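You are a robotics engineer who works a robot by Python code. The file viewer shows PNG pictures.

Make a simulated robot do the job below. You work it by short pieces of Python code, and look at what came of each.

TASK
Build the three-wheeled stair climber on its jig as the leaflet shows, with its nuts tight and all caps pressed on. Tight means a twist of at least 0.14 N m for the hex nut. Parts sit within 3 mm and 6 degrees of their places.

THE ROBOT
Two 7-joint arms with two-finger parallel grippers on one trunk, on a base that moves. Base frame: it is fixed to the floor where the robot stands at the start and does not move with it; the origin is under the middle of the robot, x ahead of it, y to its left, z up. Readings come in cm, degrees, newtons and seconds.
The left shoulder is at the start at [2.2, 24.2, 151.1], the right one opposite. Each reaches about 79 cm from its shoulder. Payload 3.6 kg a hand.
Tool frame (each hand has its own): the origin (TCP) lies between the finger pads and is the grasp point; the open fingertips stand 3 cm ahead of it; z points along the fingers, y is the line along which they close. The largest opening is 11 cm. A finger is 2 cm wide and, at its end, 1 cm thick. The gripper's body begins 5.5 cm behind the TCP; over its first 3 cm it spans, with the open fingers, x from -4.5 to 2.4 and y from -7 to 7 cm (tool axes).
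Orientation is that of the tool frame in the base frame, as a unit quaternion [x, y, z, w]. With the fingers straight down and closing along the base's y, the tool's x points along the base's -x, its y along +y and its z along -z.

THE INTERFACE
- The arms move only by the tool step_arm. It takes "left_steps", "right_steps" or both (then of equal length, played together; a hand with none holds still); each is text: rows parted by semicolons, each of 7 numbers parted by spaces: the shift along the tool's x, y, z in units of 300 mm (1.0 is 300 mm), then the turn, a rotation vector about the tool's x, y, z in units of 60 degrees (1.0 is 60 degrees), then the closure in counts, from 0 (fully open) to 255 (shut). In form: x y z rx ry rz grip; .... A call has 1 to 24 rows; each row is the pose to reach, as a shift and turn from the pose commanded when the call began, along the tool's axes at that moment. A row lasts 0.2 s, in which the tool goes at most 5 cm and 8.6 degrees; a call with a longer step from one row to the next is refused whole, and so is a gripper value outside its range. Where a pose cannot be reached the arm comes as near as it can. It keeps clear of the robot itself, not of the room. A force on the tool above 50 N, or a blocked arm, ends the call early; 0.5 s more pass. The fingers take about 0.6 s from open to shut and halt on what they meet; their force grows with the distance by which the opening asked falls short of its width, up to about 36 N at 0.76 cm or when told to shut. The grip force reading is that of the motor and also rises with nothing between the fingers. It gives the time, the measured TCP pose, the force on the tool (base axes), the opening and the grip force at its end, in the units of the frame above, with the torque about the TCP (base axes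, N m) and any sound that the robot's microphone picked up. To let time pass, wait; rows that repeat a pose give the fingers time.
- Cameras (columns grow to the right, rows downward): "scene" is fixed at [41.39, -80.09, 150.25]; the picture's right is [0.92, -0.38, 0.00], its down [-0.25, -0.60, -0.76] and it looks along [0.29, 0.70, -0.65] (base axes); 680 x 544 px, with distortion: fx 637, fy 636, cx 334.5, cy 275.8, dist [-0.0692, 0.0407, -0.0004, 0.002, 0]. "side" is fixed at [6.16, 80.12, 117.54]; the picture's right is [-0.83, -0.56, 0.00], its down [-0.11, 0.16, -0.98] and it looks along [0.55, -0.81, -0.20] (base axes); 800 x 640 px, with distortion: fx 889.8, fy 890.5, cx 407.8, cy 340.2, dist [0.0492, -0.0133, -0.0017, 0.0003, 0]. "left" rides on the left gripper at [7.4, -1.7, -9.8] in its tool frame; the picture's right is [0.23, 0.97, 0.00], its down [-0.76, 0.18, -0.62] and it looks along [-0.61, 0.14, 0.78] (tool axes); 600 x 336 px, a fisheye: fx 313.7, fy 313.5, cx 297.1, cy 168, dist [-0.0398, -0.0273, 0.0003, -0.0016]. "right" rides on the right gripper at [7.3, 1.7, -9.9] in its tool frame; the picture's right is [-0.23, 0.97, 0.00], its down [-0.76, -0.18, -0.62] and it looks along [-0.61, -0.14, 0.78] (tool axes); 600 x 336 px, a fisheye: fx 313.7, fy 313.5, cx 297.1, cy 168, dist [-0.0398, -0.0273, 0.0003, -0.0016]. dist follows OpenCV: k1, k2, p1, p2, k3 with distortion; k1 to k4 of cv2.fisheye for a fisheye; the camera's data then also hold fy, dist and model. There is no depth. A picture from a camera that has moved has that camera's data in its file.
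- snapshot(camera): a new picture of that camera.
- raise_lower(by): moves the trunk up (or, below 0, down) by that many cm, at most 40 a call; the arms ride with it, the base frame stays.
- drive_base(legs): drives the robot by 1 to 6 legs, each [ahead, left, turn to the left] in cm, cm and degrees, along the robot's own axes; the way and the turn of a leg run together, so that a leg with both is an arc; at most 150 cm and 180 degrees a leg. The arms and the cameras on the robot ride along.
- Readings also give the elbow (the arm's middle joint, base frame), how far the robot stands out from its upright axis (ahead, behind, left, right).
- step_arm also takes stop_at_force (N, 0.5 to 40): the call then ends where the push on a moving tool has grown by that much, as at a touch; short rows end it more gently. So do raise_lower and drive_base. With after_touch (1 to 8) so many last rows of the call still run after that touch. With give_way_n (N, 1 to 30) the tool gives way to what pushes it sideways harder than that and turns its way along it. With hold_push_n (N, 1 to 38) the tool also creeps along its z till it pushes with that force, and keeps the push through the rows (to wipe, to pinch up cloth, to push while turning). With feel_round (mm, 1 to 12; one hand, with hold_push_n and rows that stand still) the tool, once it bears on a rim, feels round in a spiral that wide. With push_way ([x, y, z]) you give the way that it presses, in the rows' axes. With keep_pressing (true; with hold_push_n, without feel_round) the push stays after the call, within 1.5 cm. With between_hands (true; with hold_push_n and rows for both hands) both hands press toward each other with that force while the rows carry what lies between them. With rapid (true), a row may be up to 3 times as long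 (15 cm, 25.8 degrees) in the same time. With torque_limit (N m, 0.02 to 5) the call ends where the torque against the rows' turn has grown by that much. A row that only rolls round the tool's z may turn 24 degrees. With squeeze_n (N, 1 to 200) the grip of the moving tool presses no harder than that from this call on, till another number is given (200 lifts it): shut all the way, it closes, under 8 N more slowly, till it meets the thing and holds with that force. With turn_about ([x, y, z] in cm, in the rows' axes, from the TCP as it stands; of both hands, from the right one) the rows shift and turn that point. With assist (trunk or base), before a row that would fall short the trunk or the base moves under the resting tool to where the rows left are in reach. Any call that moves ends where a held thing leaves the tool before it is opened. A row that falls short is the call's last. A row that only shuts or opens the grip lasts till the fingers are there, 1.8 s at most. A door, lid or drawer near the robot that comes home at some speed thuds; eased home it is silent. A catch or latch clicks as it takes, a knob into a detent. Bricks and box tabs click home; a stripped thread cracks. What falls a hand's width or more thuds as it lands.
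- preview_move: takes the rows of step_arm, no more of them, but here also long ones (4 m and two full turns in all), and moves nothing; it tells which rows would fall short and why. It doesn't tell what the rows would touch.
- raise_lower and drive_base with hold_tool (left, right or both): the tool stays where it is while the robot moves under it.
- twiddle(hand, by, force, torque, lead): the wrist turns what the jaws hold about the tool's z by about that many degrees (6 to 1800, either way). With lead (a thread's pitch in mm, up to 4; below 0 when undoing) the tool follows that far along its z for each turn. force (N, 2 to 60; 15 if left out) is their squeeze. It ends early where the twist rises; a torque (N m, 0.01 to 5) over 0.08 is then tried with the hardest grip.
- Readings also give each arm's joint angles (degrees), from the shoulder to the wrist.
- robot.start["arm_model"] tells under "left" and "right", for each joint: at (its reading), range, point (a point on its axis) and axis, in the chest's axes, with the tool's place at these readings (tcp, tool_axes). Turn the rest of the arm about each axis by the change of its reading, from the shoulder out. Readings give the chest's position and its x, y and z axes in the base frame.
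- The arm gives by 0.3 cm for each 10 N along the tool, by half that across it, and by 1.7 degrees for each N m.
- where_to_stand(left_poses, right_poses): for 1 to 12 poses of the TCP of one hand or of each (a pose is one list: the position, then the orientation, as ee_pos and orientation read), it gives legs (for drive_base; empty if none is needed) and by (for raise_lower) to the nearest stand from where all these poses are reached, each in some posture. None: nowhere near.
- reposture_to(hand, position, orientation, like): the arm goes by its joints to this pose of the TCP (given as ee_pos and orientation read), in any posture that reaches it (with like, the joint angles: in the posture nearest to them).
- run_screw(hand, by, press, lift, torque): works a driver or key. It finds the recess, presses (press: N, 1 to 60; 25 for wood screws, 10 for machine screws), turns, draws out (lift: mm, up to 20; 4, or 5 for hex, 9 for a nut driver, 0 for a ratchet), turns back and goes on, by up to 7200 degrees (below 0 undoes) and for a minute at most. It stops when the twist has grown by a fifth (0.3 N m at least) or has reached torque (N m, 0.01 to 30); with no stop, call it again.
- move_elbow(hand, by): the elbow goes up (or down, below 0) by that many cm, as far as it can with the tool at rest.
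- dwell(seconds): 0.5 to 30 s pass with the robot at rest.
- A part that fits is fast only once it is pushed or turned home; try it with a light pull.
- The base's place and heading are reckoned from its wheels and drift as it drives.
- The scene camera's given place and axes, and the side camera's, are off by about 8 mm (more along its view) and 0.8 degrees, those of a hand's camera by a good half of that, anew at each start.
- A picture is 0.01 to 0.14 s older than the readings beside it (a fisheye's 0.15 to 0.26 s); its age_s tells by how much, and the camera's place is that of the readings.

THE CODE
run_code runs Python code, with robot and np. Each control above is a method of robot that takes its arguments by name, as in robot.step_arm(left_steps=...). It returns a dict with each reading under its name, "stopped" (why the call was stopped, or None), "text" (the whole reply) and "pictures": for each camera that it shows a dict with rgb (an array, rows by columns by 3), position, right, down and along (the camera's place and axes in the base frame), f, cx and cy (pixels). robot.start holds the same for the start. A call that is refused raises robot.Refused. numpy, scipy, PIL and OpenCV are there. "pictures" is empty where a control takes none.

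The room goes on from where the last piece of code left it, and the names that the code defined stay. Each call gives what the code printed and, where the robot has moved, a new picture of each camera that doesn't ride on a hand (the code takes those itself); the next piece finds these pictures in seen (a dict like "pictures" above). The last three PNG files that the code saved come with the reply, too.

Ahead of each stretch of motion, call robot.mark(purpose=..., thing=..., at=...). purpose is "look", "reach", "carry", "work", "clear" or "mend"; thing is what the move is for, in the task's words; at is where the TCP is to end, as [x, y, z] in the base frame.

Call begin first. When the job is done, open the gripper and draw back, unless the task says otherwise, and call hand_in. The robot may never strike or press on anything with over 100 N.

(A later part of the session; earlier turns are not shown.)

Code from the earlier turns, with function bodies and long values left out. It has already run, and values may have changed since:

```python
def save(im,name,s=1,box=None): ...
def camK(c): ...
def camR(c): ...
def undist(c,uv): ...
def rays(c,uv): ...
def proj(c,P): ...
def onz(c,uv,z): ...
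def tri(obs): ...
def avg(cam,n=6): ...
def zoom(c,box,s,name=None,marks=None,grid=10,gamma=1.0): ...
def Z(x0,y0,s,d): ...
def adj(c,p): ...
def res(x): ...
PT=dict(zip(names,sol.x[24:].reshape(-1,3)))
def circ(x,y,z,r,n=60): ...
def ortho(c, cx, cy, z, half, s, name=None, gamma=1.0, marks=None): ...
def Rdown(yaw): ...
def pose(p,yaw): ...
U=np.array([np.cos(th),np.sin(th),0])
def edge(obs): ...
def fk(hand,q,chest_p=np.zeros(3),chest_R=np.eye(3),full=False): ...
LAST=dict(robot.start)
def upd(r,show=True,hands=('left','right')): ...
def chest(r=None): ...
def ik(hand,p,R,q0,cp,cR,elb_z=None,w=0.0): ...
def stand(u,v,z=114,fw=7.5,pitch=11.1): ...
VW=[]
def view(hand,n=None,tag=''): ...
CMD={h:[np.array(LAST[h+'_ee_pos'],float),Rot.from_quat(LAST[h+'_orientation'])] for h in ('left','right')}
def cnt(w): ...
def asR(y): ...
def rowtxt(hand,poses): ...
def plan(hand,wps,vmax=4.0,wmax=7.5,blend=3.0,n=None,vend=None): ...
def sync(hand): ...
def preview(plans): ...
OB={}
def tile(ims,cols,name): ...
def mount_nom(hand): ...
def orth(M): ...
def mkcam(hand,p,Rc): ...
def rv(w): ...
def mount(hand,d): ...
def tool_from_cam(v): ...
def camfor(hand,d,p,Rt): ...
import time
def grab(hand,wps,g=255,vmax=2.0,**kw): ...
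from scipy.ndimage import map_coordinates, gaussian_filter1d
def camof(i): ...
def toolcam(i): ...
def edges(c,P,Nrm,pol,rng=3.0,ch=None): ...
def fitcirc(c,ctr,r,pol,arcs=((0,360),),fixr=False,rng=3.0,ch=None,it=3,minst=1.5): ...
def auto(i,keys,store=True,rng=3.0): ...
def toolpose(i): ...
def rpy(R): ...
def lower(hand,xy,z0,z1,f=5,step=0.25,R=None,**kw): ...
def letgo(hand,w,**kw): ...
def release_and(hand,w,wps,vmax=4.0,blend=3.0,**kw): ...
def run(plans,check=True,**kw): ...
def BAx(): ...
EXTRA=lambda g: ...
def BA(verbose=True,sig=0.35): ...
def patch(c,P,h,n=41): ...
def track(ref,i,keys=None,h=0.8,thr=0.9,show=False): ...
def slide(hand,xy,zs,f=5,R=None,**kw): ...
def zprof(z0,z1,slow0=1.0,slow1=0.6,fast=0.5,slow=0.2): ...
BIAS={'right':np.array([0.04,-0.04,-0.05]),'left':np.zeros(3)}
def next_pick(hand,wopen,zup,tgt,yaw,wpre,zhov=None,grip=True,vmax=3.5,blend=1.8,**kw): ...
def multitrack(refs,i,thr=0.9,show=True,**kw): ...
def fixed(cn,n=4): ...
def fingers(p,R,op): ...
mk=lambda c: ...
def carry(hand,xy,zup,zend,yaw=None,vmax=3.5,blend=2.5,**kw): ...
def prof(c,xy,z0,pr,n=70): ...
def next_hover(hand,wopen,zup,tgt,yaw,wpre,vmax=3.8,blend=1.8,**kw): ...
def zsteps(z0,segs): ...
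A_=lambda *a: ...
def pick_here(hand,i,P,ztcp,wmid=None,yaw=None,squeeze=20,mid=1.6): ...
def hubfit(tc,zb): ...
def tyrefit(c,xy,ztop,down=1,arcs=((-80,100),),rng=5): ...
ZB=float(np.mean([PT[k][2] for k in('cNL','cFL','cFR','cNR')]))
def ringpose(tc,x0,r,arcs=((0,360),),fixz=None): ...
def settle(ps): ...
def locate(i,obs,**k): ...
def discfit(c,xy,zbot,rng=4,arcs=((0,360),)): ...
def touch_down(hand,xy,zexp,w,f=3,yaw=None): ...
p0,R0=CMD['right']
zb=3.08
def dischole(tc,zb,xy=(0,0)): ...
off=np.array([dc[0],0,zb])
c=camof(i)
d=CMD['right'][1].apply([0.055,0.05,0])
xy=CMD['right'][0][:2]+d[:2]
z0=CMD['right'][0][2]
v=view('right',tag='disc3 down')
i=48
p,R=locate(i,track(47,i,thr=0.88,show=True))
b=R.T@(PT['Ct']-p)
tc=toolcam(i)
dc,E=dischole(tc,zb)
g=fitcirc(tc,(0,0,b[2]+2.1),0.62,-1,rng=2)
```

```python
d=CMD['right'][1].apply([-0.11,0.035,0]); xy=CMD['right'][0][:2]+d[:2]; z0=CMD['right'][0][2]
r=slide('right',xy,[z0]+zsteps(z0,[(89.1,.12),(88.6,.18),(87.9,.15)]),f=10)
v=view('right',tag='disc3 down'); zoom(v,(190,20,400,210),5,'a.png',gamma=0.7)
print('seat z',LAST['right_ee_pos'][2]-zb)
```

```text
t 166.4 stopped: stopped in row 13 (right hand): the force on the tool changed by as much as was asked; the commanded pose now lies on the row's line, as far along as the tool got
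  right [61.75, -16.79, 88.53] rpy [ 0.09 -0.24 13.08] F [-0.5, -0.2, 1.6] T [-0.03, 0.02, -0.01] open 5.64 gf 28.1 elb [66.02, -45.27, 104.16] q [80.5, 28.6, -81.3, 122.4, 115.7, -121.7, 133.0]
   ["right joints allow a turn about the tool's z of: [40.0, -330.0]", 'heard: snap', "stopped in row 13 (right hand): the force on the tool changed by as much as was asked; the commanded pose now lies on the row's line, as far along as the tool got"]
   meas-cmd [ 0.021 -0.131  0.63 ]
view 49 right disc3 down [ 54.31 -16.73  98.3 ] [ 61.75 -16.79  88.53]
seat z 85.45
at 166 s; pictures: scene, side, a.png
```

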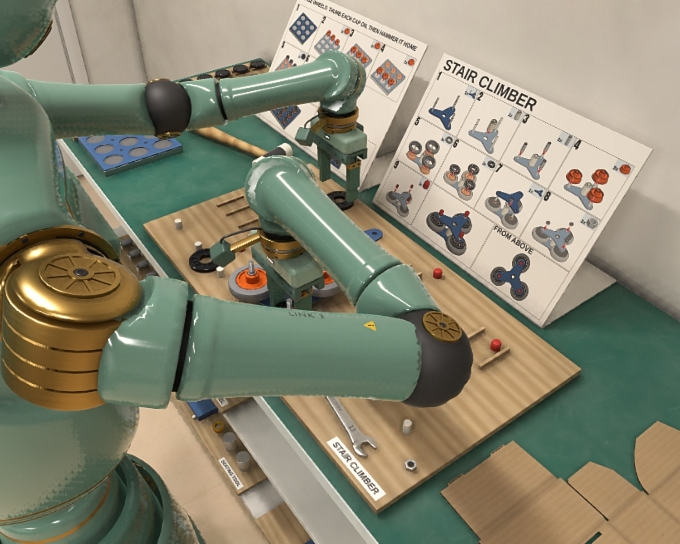

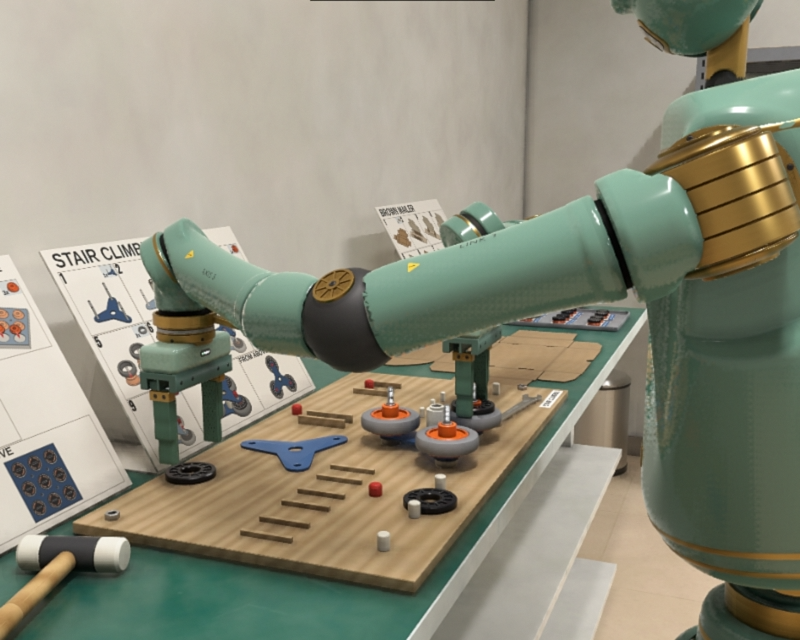

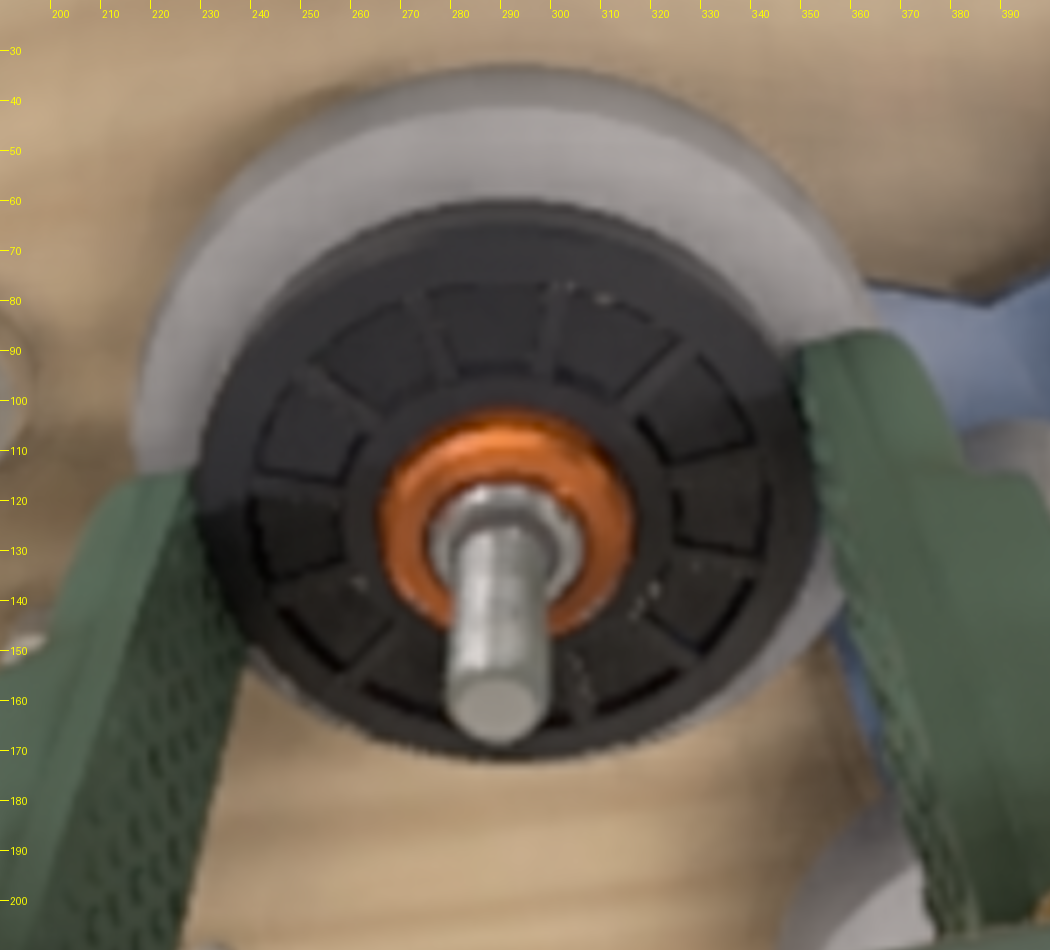

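```python
p0,R0=CMD['right']; z0=p0[2]
r=slide('right',p0[:2],zsteps(z0,[(z0-0.9,.18)]),f=18)
v=view('right',tag='disc3 pressed'); zoom(v,(190,20,400,210),5,'a.png',gamma=0.7)
print('diff',np.abs(v['rgb']-VW[49]['rgb'])[60:170,230:350].mean(), tool_from_cam(v)[0],tool_from_cam(VW[49])[0])
```

```text
t 168.1 stopped: stopped in row 5 (right hand): the force on the tool changed by as much as was asked; the commanded pose now lies on the row's line, as far along as the tool got
  right [61.88, -16.81, 88.54] rpy [ 0.09 -0.24 13.1 ] F [0.1, -0.3, 2.1] T [0.0, 0.01, 0.03] open 5.64 gf 28.3 elb [66.0, -45.13, 104.21] q [80.7, 28.6, -81.5, 122.4, 115.5, -121.5, 132.9]
   ["right joints allow a turn about the tool's z of: [40.0, -320.0]", "stopped in row 5 (right hand): the force on the tool changed by as much as was asked; the commanded pose now lies on the row's line, as far along as the tool got"]
   meas-cmd [ 0.151 -0.151  0.958]
view 50 right disc3 pressed [ 54.36 -16.7   98.27] [ 61.88 -16.81  88.54]
diff 2.8307175925925923 [ 61.916 -16.717  88.449] [ 61.85  -16.746  88.468]
at 168 s; pictures: scene, side, a.png
```

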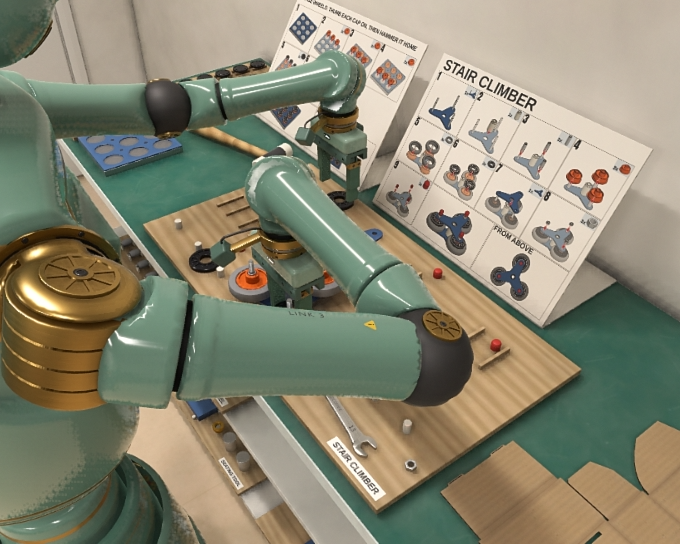

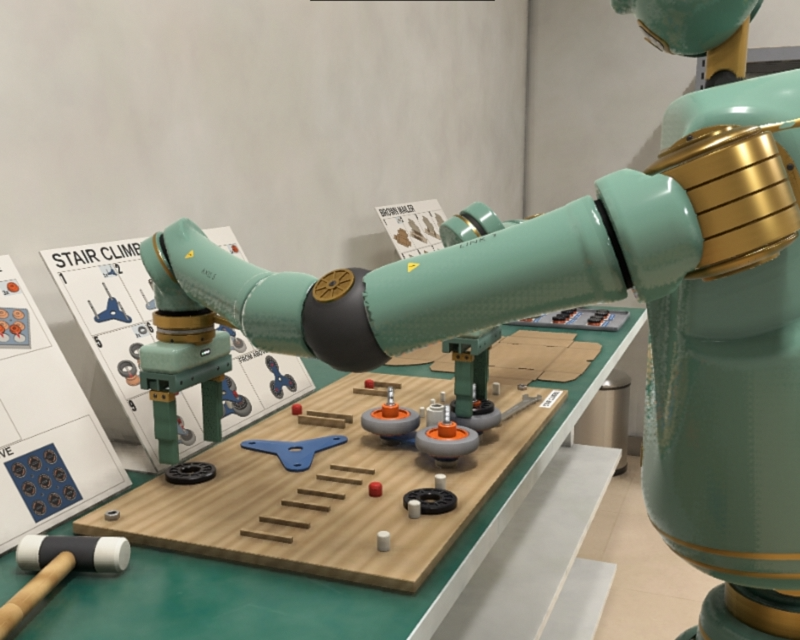

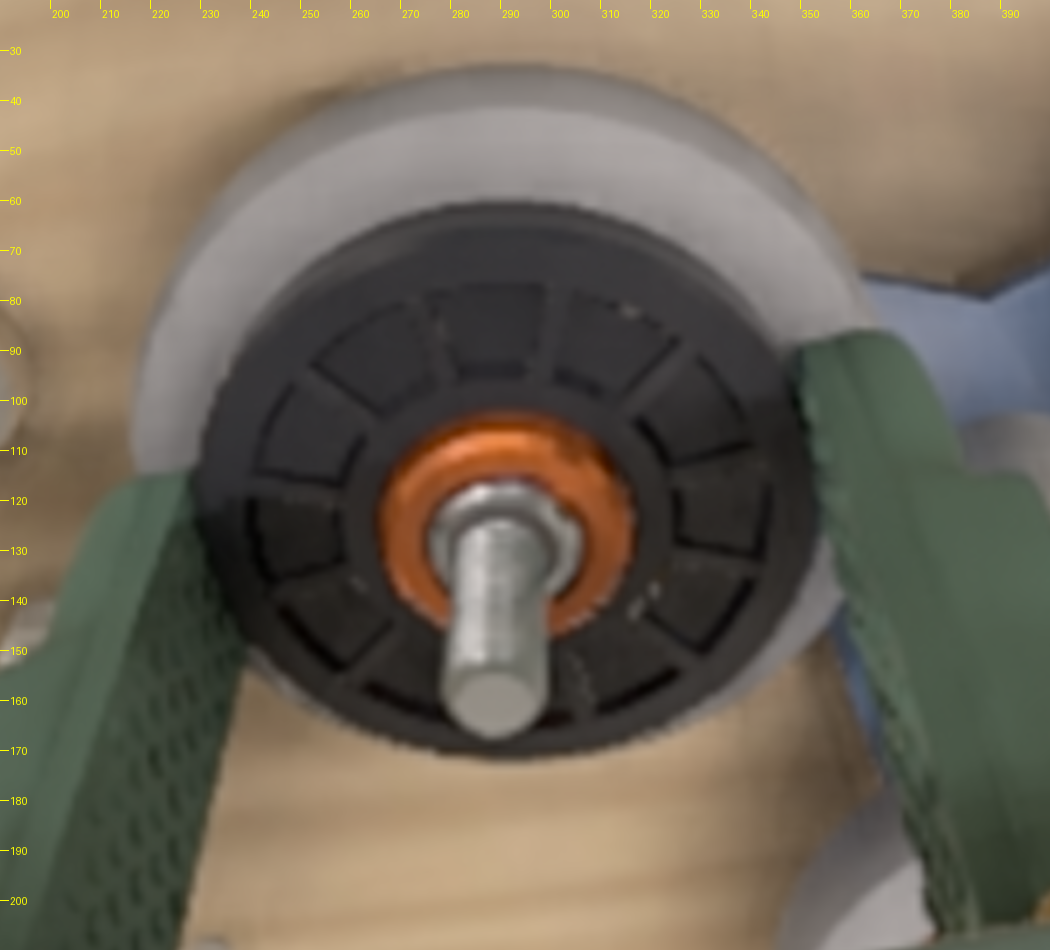

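```python
def hexfit(c,ctr,show=None,rf=0.65,pol=-1):
    x,y,z=ctr; best=[]
    t=np.linspace(-0.25,0.25,7)
    def geom(x,y,th):
        a=np.radians(th+60*np.arange(6)); N=np.c_[np.cos(a),np.sin(a),0*a]; T=np.c_[-np.sin(a),np.cos(a),0*a]
        return (A_(x,y,z)+rf*N[:,None]+t[None,:,None]*T[:,None]).reshape(-1,3),np.repeat(N,len(t),0)
    # brightness of the top face at the corners' radius gives the angle
    a=np.radians(np.arange(0,360,3)); im=c['rgb'].astype(float); gr=im[...,2]*1.5-im[...,0]*0.5
    pr=np.mean([map_coordinates(gr,proj(c,np.c_[x+r*np.cos(a),y+r*np.sin(a),0*a+z])[:,::-1].T,order=1) for r in(0.66,0.7,0.74)],0)
    F=np.sum((pr-pr.mean())*np.exp(6j*a)); corner=np.degrees(np.angle(F))/6
    th=(corner+30)%60
    return th,np.abs(F)/len(a),geom(x,y,th)[0]
ims=[]
for i,k in [(3,'nut3'),(2,'nut3'),(39,'nut2'),(6,'nut2'),(33,'nut1'),(29,'nut1')]:
    c=camof(i); g=fitcirc(c,PT[k],0.42,1,rng=4); th,s,P=hexfit(c,g['p']); print(i,k,g['p'],g['r'],'flat normal',round(th,1),round(s,1))
    ims.append(ortho(c,g['p'][0],g['p'][1],g['p'][2],2.2,100,marks=[P]))
tile(ims,3,'a.png')
c=camof(39); ortho(c,82,-11.5,ZB+.9,5.5,90,'b.png')
```

```text
3 nut3 [ 67.738 -43.106  81.919] 0.4266640802471055 flat normal 44.5 7.2
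2 nut3 [ 67.746 -43.115  81.919] 0.4218395187284789 flat normal 44.3 5.6
39 nut2 [ 80.174 -12.021  81.933] 0.41780328747786694 flat normal 56.5 8.9
6 nut2 [ 80.217 -12.033  81.933] 0.4055836387485879 flat normal 54.1 6.5
33 nut1 [79.318 25.83  81.921] 0.40837846933117566 flat normal 29.4 7.1
29 nut1 [79.292 25.936 81.921] 0.42628627054588286 flat normal 31.0 8.3
at 168 s; pictures: a.png, b.png
```

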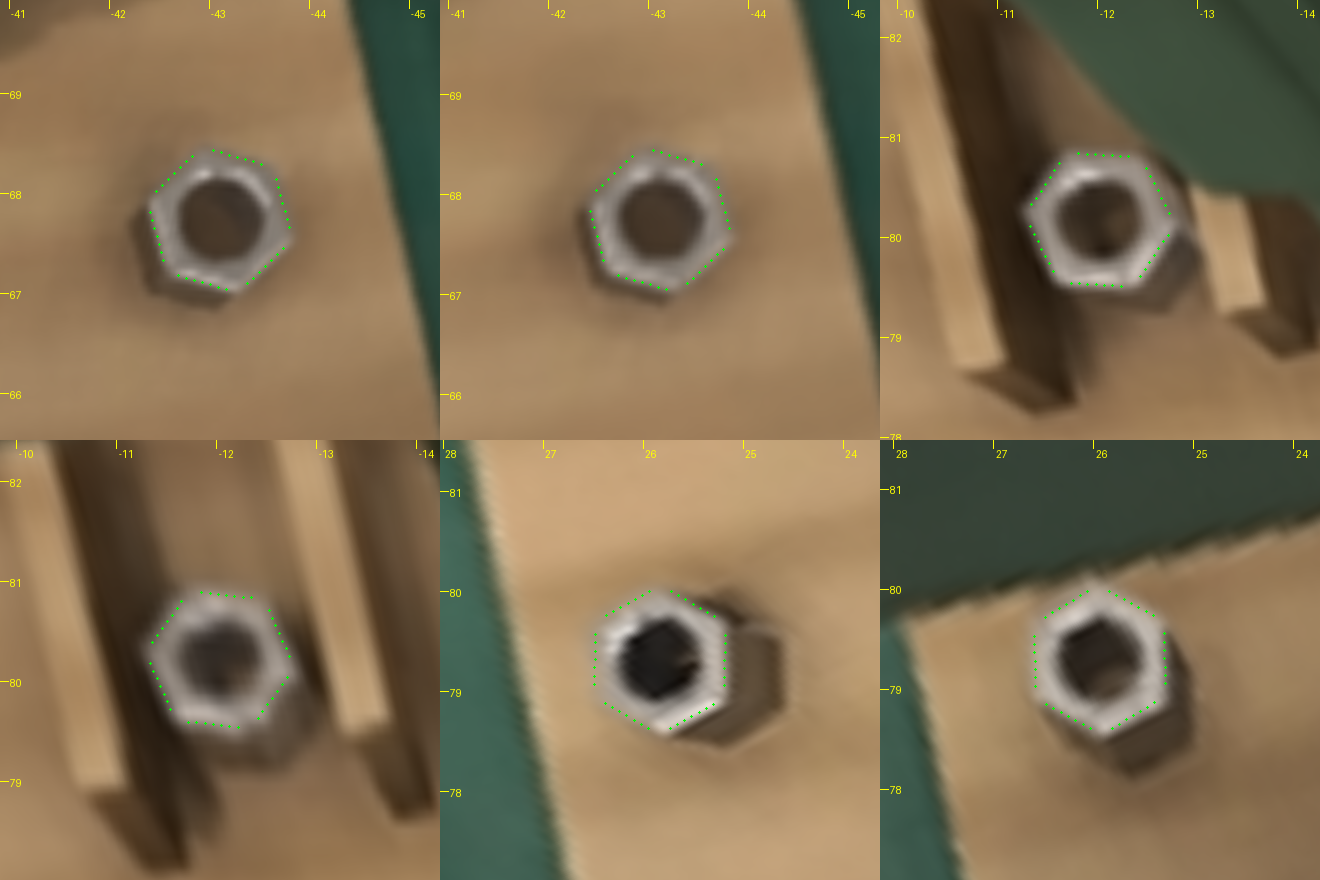

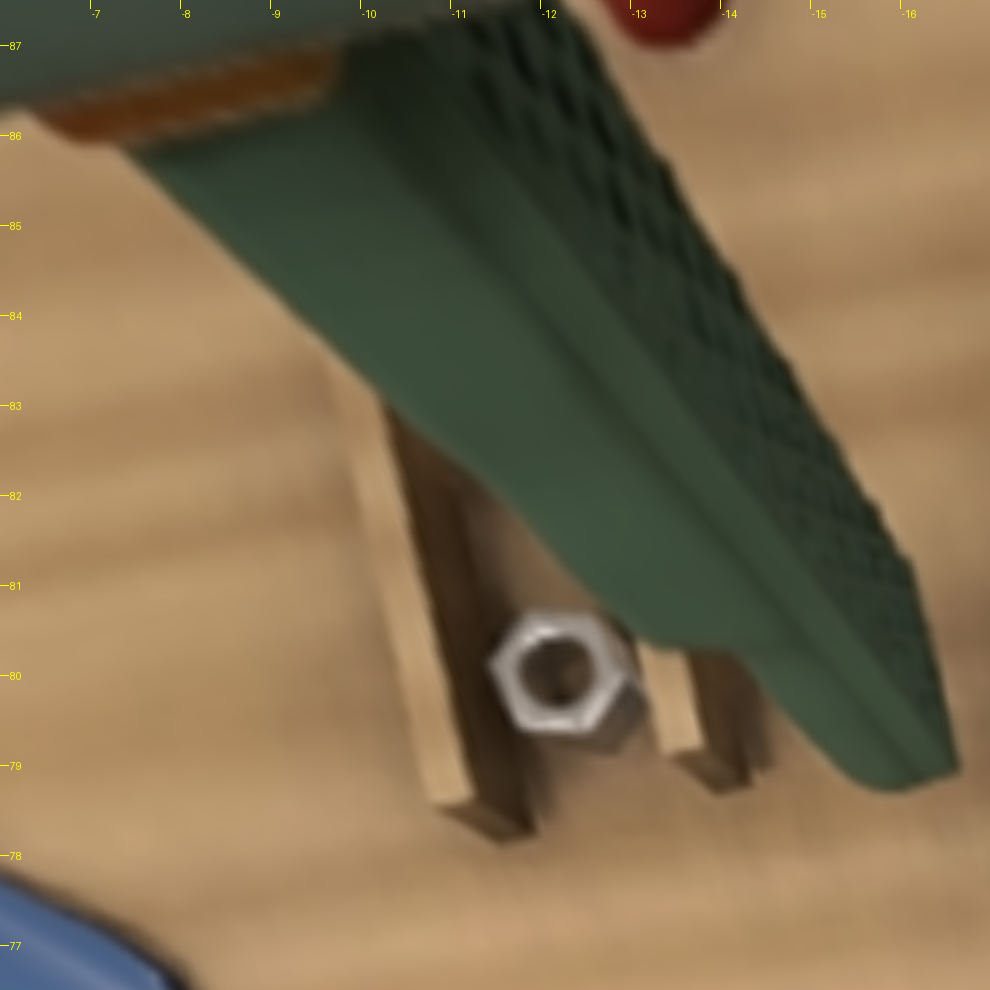

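```python
BIAS['right']=A_(0.04,-0.06,0.0)
robot.mark(purpose='reach',thing='hex nut (right)',at=[67.74,-43.1,84.45])
r=next_hover('right',6.8,93.6,(*PT['nut3'][:2],86.6),14.5,3.0)
v=view('right',tag='above nut3'); zoom(v,(0,0,600,336),2,'a.png',grid=20)
# left: disc 2
v=view('left',tag='above disc2'); i=len(VW)-1; c=camof(i)
o={'nut1':fitcirc(c,PT['nut1'],0.42,1,rng=3)['uv'],'P2':fitcirc(c,PT['P2'],0.44,1,ch=[-1,0,1.3],rng=2.5)['uv']}
p,R=locate(i,o); c=camof(i); f=discfit(c,PT['disc2'],ZB); print(f['p'],f['r'],f['res'])
assert f['res']<0.7 and np.linalg.norm(f['p'][:2]-p[:2])<0.4
robot.mark(purpose='reach',thing='black disc (far left)',at=[81.7,13.0,84.45])
xy=CMD['left'][0][:2]+(f['p']-p)[:2]+0.05*U[:2]
r=touch_down('left',xy,ZB+3.0,6.8)
v=view('left',tag='touch'); print('cam-derived z',tool_from_cam(v)[0][2],'expected',ZB+3); zoom(v,(190,20,400,210),4,'b.png',gamma=0.7)
```

```text
t 171.8 stopped: None
  right [67.78, -43.24, 86.59] rpy [-0.09  0.24 14.36] F [0.6, 0.8, -0.2] T [-0.01, -0.02, 0.01] open 3.04 gf 0.1 elb [51.13, -66.83, 109.3] q [64.8, 78.1, -67.2, 126.6, 108.2, -101.4, 77.8]
   ["right joints allow a turn about the tool's z of: [90.0, -250.0]"]
   meas-cmd [ 0.071 -0.197 -0.01 ]
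view 51 right above nut3 [ 60.26 -43.23  96.49] [ 67.78 -43.24  86.59]
view 52 left above disc2 [74.79  9.53 97.16] [81.69 12.92 87.45]
view 52 n 2 rms 0.35 tool [81.629 12.95  87.344] [ 0.045 -0.206 12.895] tool-cmd [-0.011  0.05  -0.126]
[81.865 13.015 81.818] 2.9577661762027936 0.485473136589614
t 174.4 stopped: stopped in row 11 (left hand): the force on the tool changed by as much as was asked; the commanded pose now lies on the row's line, as far along as the tool got
  left [81.85, 13.06, 84.57] rpy [-0.03 -0.23 12.86] F [0.1, 0.5, 0.1] T [0.0, 0.03, 0.02] open 6.77 gf 0.1 elb [53.22, 18.04, 102.86] q [76.7, 11.3, -53.0, 48.9, 90.6, -117.4, 67.0]
   ["left joints allow a turn about the tool's z of: [230.0, -100.0]", "stopped in row 11 (left hand): the force on the tool changed by as much as was asked; the commanded pose now lies on the row's line, as far along as the tool got"]
   meas-cmd [-0.075  0.084  0.602]
view 53 left touch [74.91  9.8  94.34] [81.85 13.06 84.57]
cam-derived z 84.52683742952065 expected 84.3181752681396
at 174 s; pictures: scene, side, a.png, b.png
```

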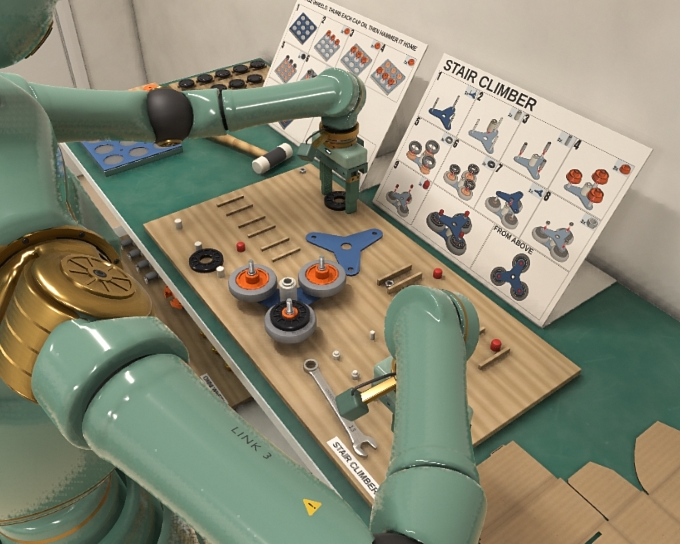

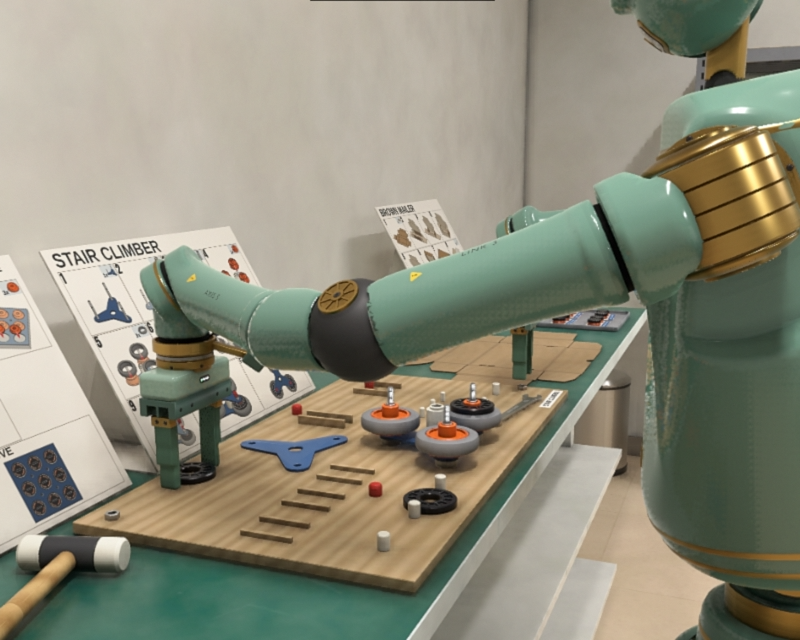

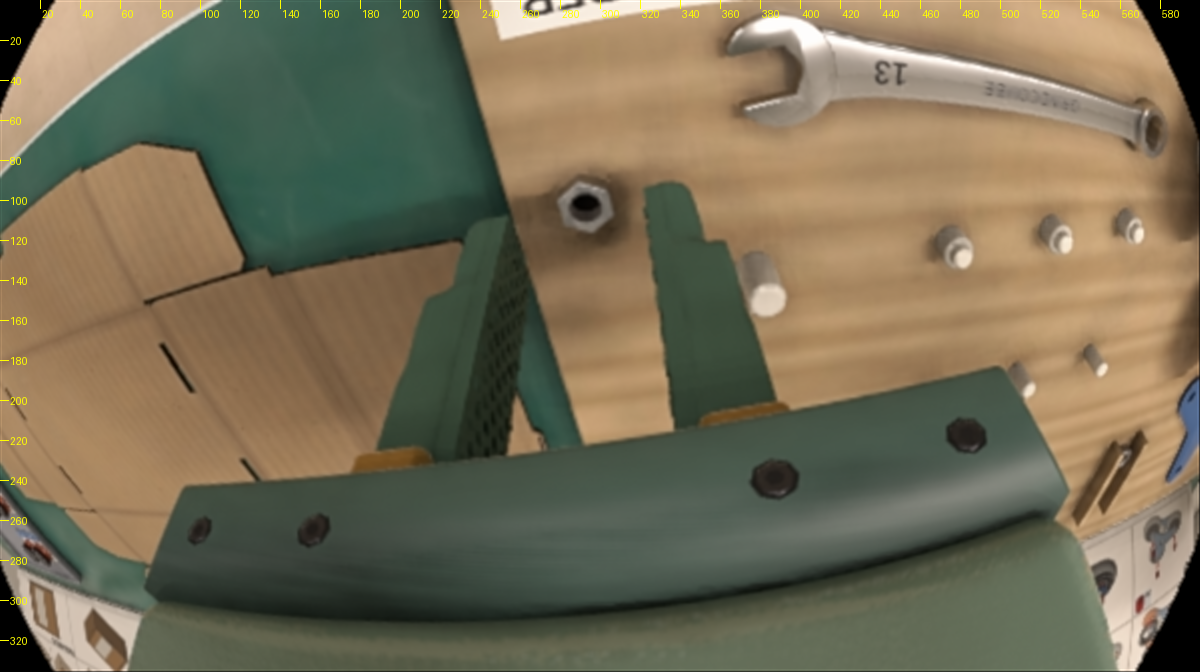

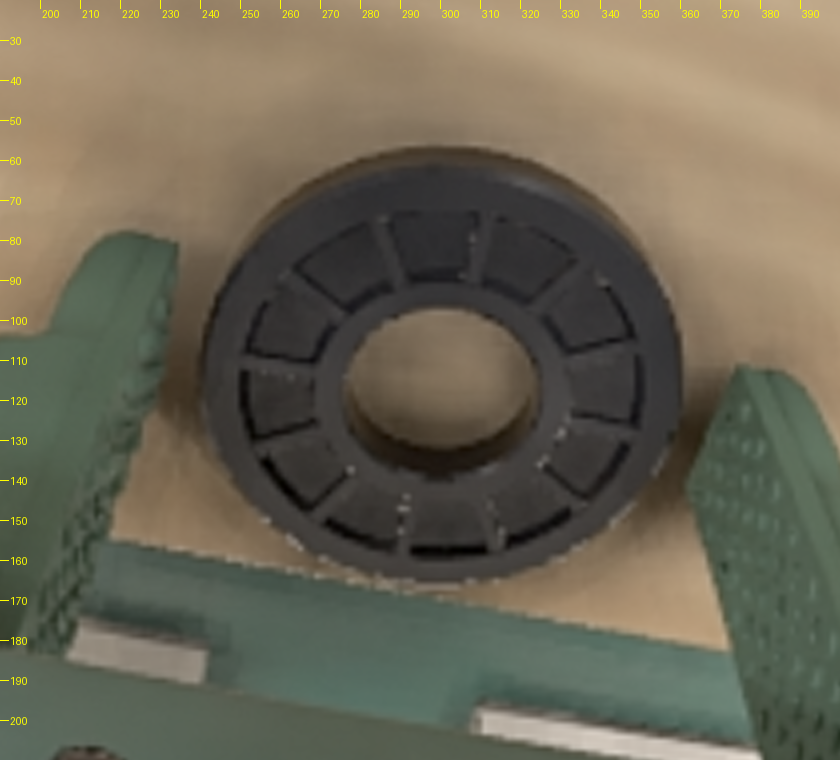

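```python
EXTRA=lambda g:[(g('spT')-g('O')-[0,0,4.38])/[.03,.03,.05],np.array([(g('cNL')[2]-81.43)/0.025])]
OB[47]['Ct']=A_(292.2,134.0); OB[48]['Ct']=A_(291.8,149.4)
for j in (39,40): OB.pop(j,None)
t0=time.time(); BA(); print(time.time()-t0)
ZB=float(np.mean([PT[k][2] for k in('cNL','cFL','cFR','cNR')])); print(ZB,[PT[k] for k in('At','Bt','Ct','O','spT')])
p0,R0=CMD['left']
r=run({'left':[(p0,R0,255)]},squeeze_n=30)
v=view('left',tag='disc2 gripped'); i=len(VW)-1; zb=3.08
tc=toolcam(i); dc,E=dischole(tc,zb); print(dc)
assert 5.3<LAST['left_opening']<6.0
off=np.array([dc[0],0,zb]); BIAS['left']=A_(0.08,0.06,0)
xy=(PT['Bt']-Rdown(13).apply(off)-BIAS['left'])[:2]
robot.mark(purpose='carry',thing='black disc (far left)',at=[xy[0],xy[1],88.5])
r=carry('left',xy,93.8,87.1+zb)
v=view('left',tag='disc2 near B'); i=len(VW)-1
p,R=locate(i,multitrack([27,31],i,thr=0.88,show=False)); b=R.T@(PT['Bt']-p); print('Bt in tool',b,off)
tc=toolcam(i); dc,E=dischole(tc,zb)
c=camof(i); zoom(v,(250,70,355,175),8,'b.png',marks=[(proj(c,circ(*PT['Bt'],0.3)),(255,0,0)),proj(c,circ(PT['Bt'][0],PT['Bt'][1],PT['O'][2]+4,0.62))],gamma=0.6)
```

```text
mL [-0.27  -0.184 -0.767  0.048 -0.322 -0.299] +- [0.04  0.025 0.049 0.069 0.104 0.057]
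mR [-0.083  0.156 -0.132  0.183 -0.484 -0.323] +- [0.035 0.019 0.046 0.048 0.072 0.049]
fin [0.981 2.956 0.111] +- [0.01  0.057 0.018]
scene 0.62/2.6 | side 0.84/2.8 | right 0.80/2.4 | left 0.97/2.1 | 0 0.80/2.1 | 2 0.68/1.8 | 1 0.66/1.6 | 3 0.76/1.7 | 4 1.41/4.6 | 6 0.61/1.6 | 8 1.06/2.9 | 9 1.11/3.3 | 11 0.54/1.4 | 13 0.92/3.2 | 14 0.24/0.3 | 15 0.81/2.1 | 18 0.74/2.0 | 21 0.34/1.0 | 22 0.47/0.9 | 23 0.75/2.3 | 25 0.36/0.7 | 26 0.71/1.5 | 27 0.37/1.0 | 20 0.11/0.2 | 29 0.36/0.9 | 30 0.23/0.4 | 31 0.34/0.7 | 34 0.39/0.6 | 35 0.58/1.3 | 36 0.45/0.8 | 37 0.71/2.1 | 41 0.69/1.5 | 47 0.58/1.1 | 48 0.79/2.0 | 52 0.33/0.5 | fleft 1.08/2.5 | fright 0.71/1.4 | geo 0.56/1.1 | 
2.187105178833008
81.40975765283892 [array([59.272, -6.362, 88.884]), array([69.502, -9.496, 88.894]), array([ 61.671, -16.781,  88.873]), array([ 63.482, -10.889,  82.746]), array([ 63.46 , -10.903,  87.089])]
t 175.4 stopped: None
  left [81.9, 13.07, 84.57] rpy [ 0.11 -0.01 12.74] F [0.4, 1.0, 0.0] T [0.0, 0.0, 0.03] open 5.64 gf 27.7 elb [53.23, 18.1, 102.77] q [76.8, 11.1, -53.0, 48.5, 90.6, -117.4, 66.7]
   ["left joints allow a turn about the tool's z of: [230.0, -100.0]"]
   meas-cmd [-0.025  0.094  0.003]
view 54 left disc2 gripped [74.93  9.62 94.33] [81.9  13.07 84.57]
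   hole near (array([-0.092,  0.033,  2.48 ]), np.float64(0.21))
   rim near (array([-0.   ,  0.005,  3.03 ]), np.float64(0.19))
   rim far (array([-0.214,  0.016,  2.53 ]), np.float64(0.52))
   hole far (array([-0.165,  0.013,  3.03 ]), np.float64(0.17))
[-0.128  0.015]
t 178.7 stopped: None
  left [69.34, -9.68, 90.05] rpy [ 0.1  -0.13 12.86] F [1.1, 0.2, 0.7] T [0.03, -0.02, 0.02] open 5.64 gf 28.2 elb [54.43, 14.91, 103.03] q [79.2, 5.4, -72.1, 89.0, 115.1, -131.4, 125.0]
   ["left joints allow a turn about the tool's z of: [310.0, -100.0]"]
   meas-cmd [ 0.043 -0.095 -0.13 ]
view 55 left disc2 near B [ 62.4  -12.85  99.9 ] [69.34 -9.68 90.05]
view 55 n 5 rms 0.19 tool [69.223 -9.545 89.969] [ 0.055 -0.014 12.806] tool-cmd [-0.074  0.04  -0.211]
Bt in tool [-0.283 -0.015  1.075] [-0.128  0.     3.08 ]
   hole near (array([-0.106,  0.055,  2.48 ]), np.float64(0.27))
   rim near (array([-0.006, -0.038,  3.03 ]), np.float64(0.29))
   rim far (array([-0.227, -0.051,  2.53 ]), np.float64(0.26))
   hole far (array([-0.096, -0.096,  3.03 ]), np.float64(0.39))
at 179 s; pictures: scene, side, b.png
```

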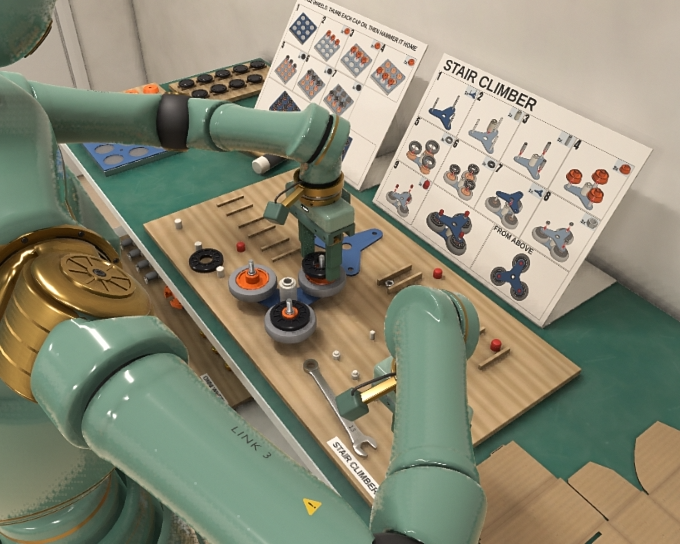

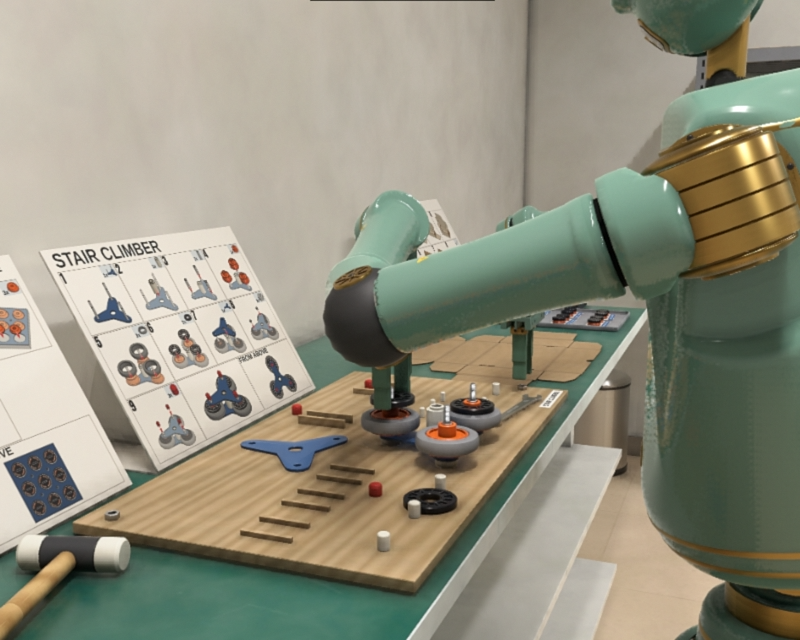

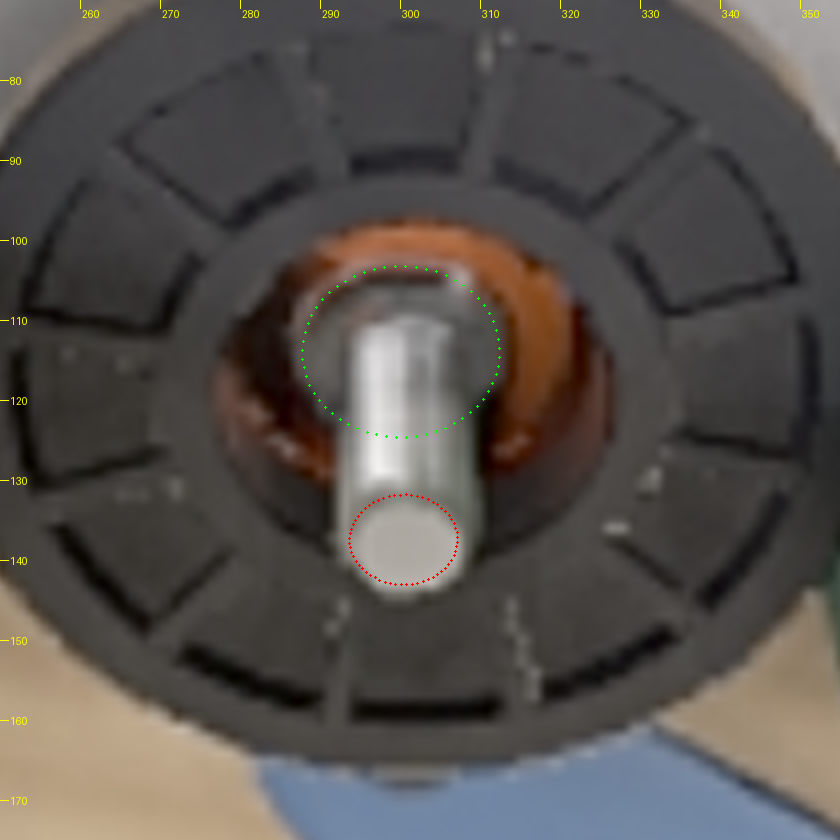

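```python
def dwell(t=0.5,hands=()): return upd(robot.dwell(seconds=t),hands=hands)
r=dwell(0.5,('left',))
v=view('left',tag='disc2 near B settled'); i=len(VW)-1
p,R=locate(i,track(55,i,thr=0.88)); b=R.T@(PT['Bt']-p); print('Bt in tool',b,off)
c=camof(i); zoom(v,(250,70,355,175),6,'b.png',marks=[(proj(c,circ(*PT['Bt'],0.3)),(255,0,0))],gamma=0.6)
```

```text
t 179.2 stopped: None
  left [69.34, -9.68, 90.07] rpy [ 0.1  -0.13 12.74] F [-0.8, -0.3, 0.5] T [0.0, 0.01, -0.03] open 5.64 gf 28.2 elb [54.43, 14.91, 103.03] q [79.2, 5.5, -72.1, 89.0, 115.1, -131.4, 125.0]
view 56 left disc2 near B settled [ 62.39 -12.85  99.92] [69.34 -9.68 90.07]
view 56 n 5 rms 0.22 tool [69.27  -9.522 89.892] [ 0.023 -0.044 12.804] tool-cmd [-0.027  0.063 -0.288]
Bt in tool [-0.231 -0.027  0.998] [-0.128  0.     3.08 ]
at 179 s; pictures: scene, side, b.png
```

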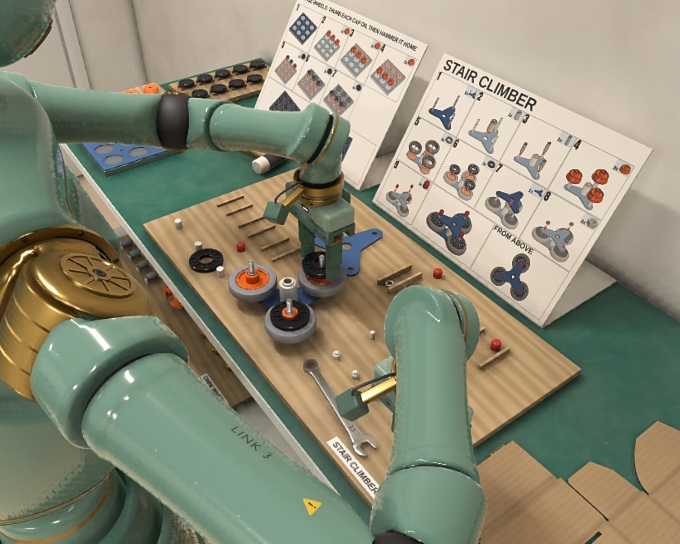

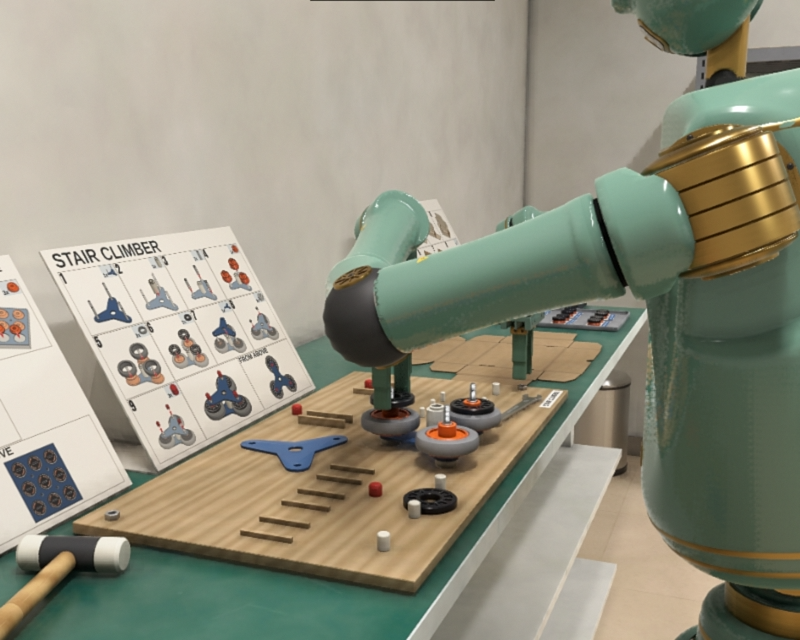

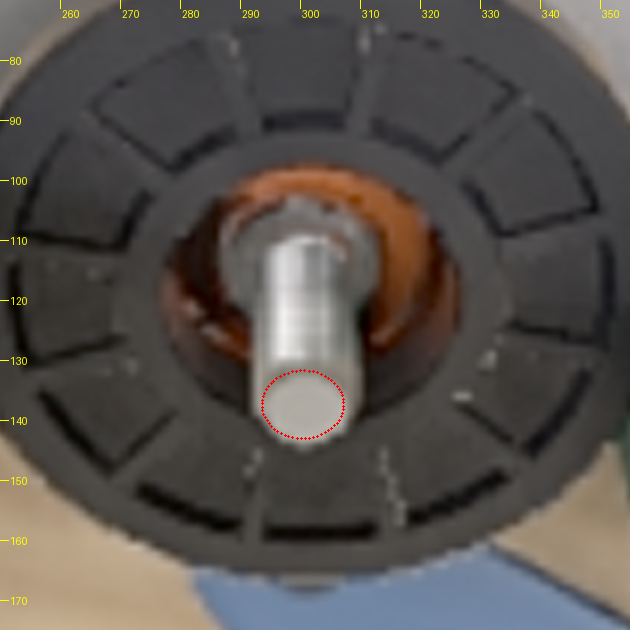

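```python
d=CMD['left'][1].apply([-0.10,-0.025,0]); xy=CMD['left'][0][:2]+d[:2]; z0=CMD['left'][0][2]
r=slide('left',xy,zsteps(z0,[(89.2,.15),(88.8,.2),(88.0,.15)]),f=11)
v=view('left',tag='disc2 down'); zoom(v,(200,20,410,210),4,'a.png',gamma=0.7)
print('seat z',LAST['left_ee_pos'][2]-zb)
```

```text
t 182.6 stopped: stopped in row 14 (left hand): the force on the tool changed by as much as was asked; the commanded pose now lies on the row's line, as far along as the tool got
  left [69.38, -9.49, 88.48] rpy [ 0.09 -0.24 12.86] F [1.3, 0.5, 1.2] T [-0.03, 0.0, 0.01] open 5.64 gf 28.0 elb [53.99, 14.53, 101.96] q [76.4, 5.1, -71.0, 88.3, 112.0, -131.5, 123.5]
   ["left joints allow a turn about the tool's z of: [310.0, -60.0]", 'heard: snap', "stopped in row 14 (left hand): the force on the tool changed by as much as was asked; the commanded pose now lies on the row's line, as far along as the tool got"]
   meas-cmd [-0.02   0.096  0.48 ]
view 57 left disc2 down [ 62.39 -12.87  98.22] [69.38 -9.49 88.48]
seat z 85.4
at 183 s; pictures: scene, side, a.png
```

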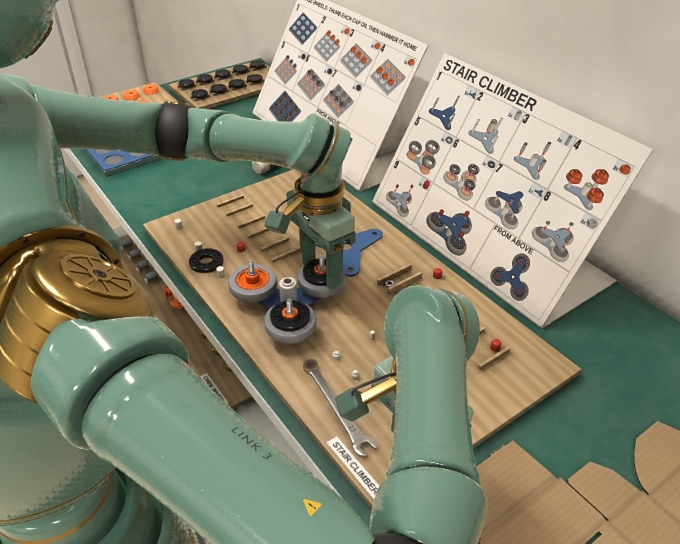

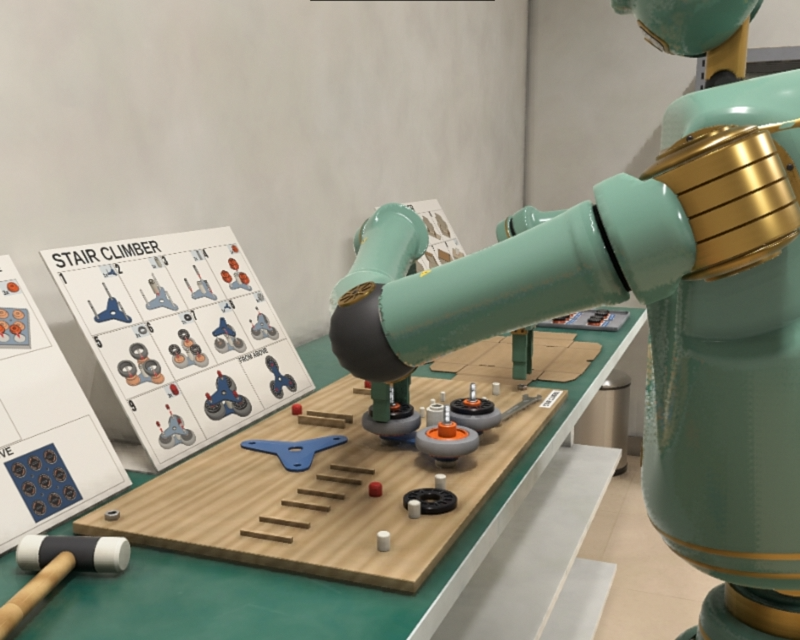

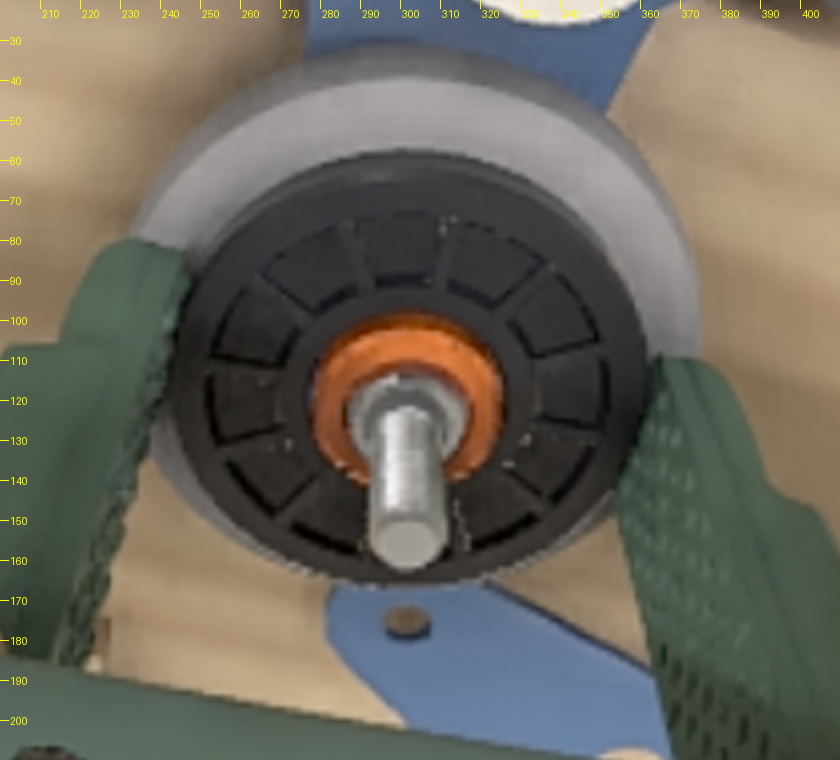

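```python
c=camof(31); f=discfit(c,A_(54.3,5.0),ZB); print(f['p'],f['r'],f['res']); PT['disc1']=f['p']
for k in('peg2','peg3','cap1'):
    d=(PT[k]-f['p'])[:2]; print(k,np.linalg.norm(d),np.degrees(np.arctan2(d[1],d[0])))
BIAS['left']=A_(0.03,0.07,0.0)
robot.mark(purpose='reach',thing='black disc (near left)',at=[54.3,5.0,84.5])
r=next_hover('left',6.8,93.6,(*PT['disc1'][:2],86.9),-32,7.0)
v=view('left',tag='above disc1'); i=len(VW)-1
p,R=locate(i,multitrack([31,23,21],i,thr=0.85))
c=camof(i); f=discfit(c,PT['disc1'],ZB); print(f['p'],f['r'],f['res'])
fp=np.array([p+R@A_(sx,sy*(3.5+t_),0) for sx in(-1,1) for sy in(-1,1) for t_ in(0,1)]); fp[:,2]=ZB+1.5
zoom(v,(0,0,600,336),2.5,'a.png',grid=20,marks=[f['E'],(proj(c,fp),(255,0,0))]+list(OB.get(i,{}).values()))
```

```text
[54.25   5.038 81.91 ] 3.073456635060648 0.5728212167577613
peg2 3.699023244640998 96.37989706133855
peg3 4.528483767902338 -71.56061157558383
cap1 6.52830696306541 9.375302231376672
t 186.3 stopped: None
  left [54.1, 5.15, 86.94] rpy [  0.22   0.06 -32.27] F [0.1, -0.2, 0.4] T [-0.01, 0.02, -0.04] open 6.96 gf 0.1 elb [41.57, 30.29, 98.44] q [60.7, 40.2, -63.9, 132.9, 118.4, -138.2, 89.1]
   ["left joints allow a turn about the tool's z of: [270.0, -90.0]"]
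   meas-cmd [-0.12   0.182  0.04 ]
view 58 left above disc1 [46.85  7.73 96.57] [54.1   5.15 86.94]
peg3(-0.16,0.07|0.94) peg2(-0.12,0.08|0.88) peg1(-0.13,-0.04|0.93) sp1(-0.01,-0.52|0.43) sp2(-0.27,0.14|0.24) sp3(0.18,-0.02|0.27) q1(0.72,0.07|0.57) q2(-0.39,0.36|0.28) q3(-0.73,0.89|0.32)
Ct(-0.14,-0.06|0.04) sp1(-0.04,-0.51|0.38) sp2(-0.32,0.11|0.31) sp3(0.20,-0.00|0.26) cap1(-0.25,0.20|0.16) q1(0.74,0.08|0.56) q2(-0.37,0.36|0.23) q3(-0.74,0.89|0.31)
P3(-0.50,0.43|0.13) Pc(0.35,-0.29|0.69) P1(-0.27,-0.06|0.47) cap1(-0.20,0.02|0.64) r1a(0.24,-0.75|0.61) r1b(-0.28,0.18|0.04) r2a(-0.33,0.04|0.07) r2b(0.48,-0.20|0.01)
view 58 n 3 rms 1.22 tool [54.145  5.215 86.806] [  0.139   0.102 -32.34 ] tool-cmd [-0.075  0.248 -0.094]
[54.276  5.181 81.91 ] 2.993215657476461 0.5149290938496557
at 186 s; pictures: scene, side, a.png
```

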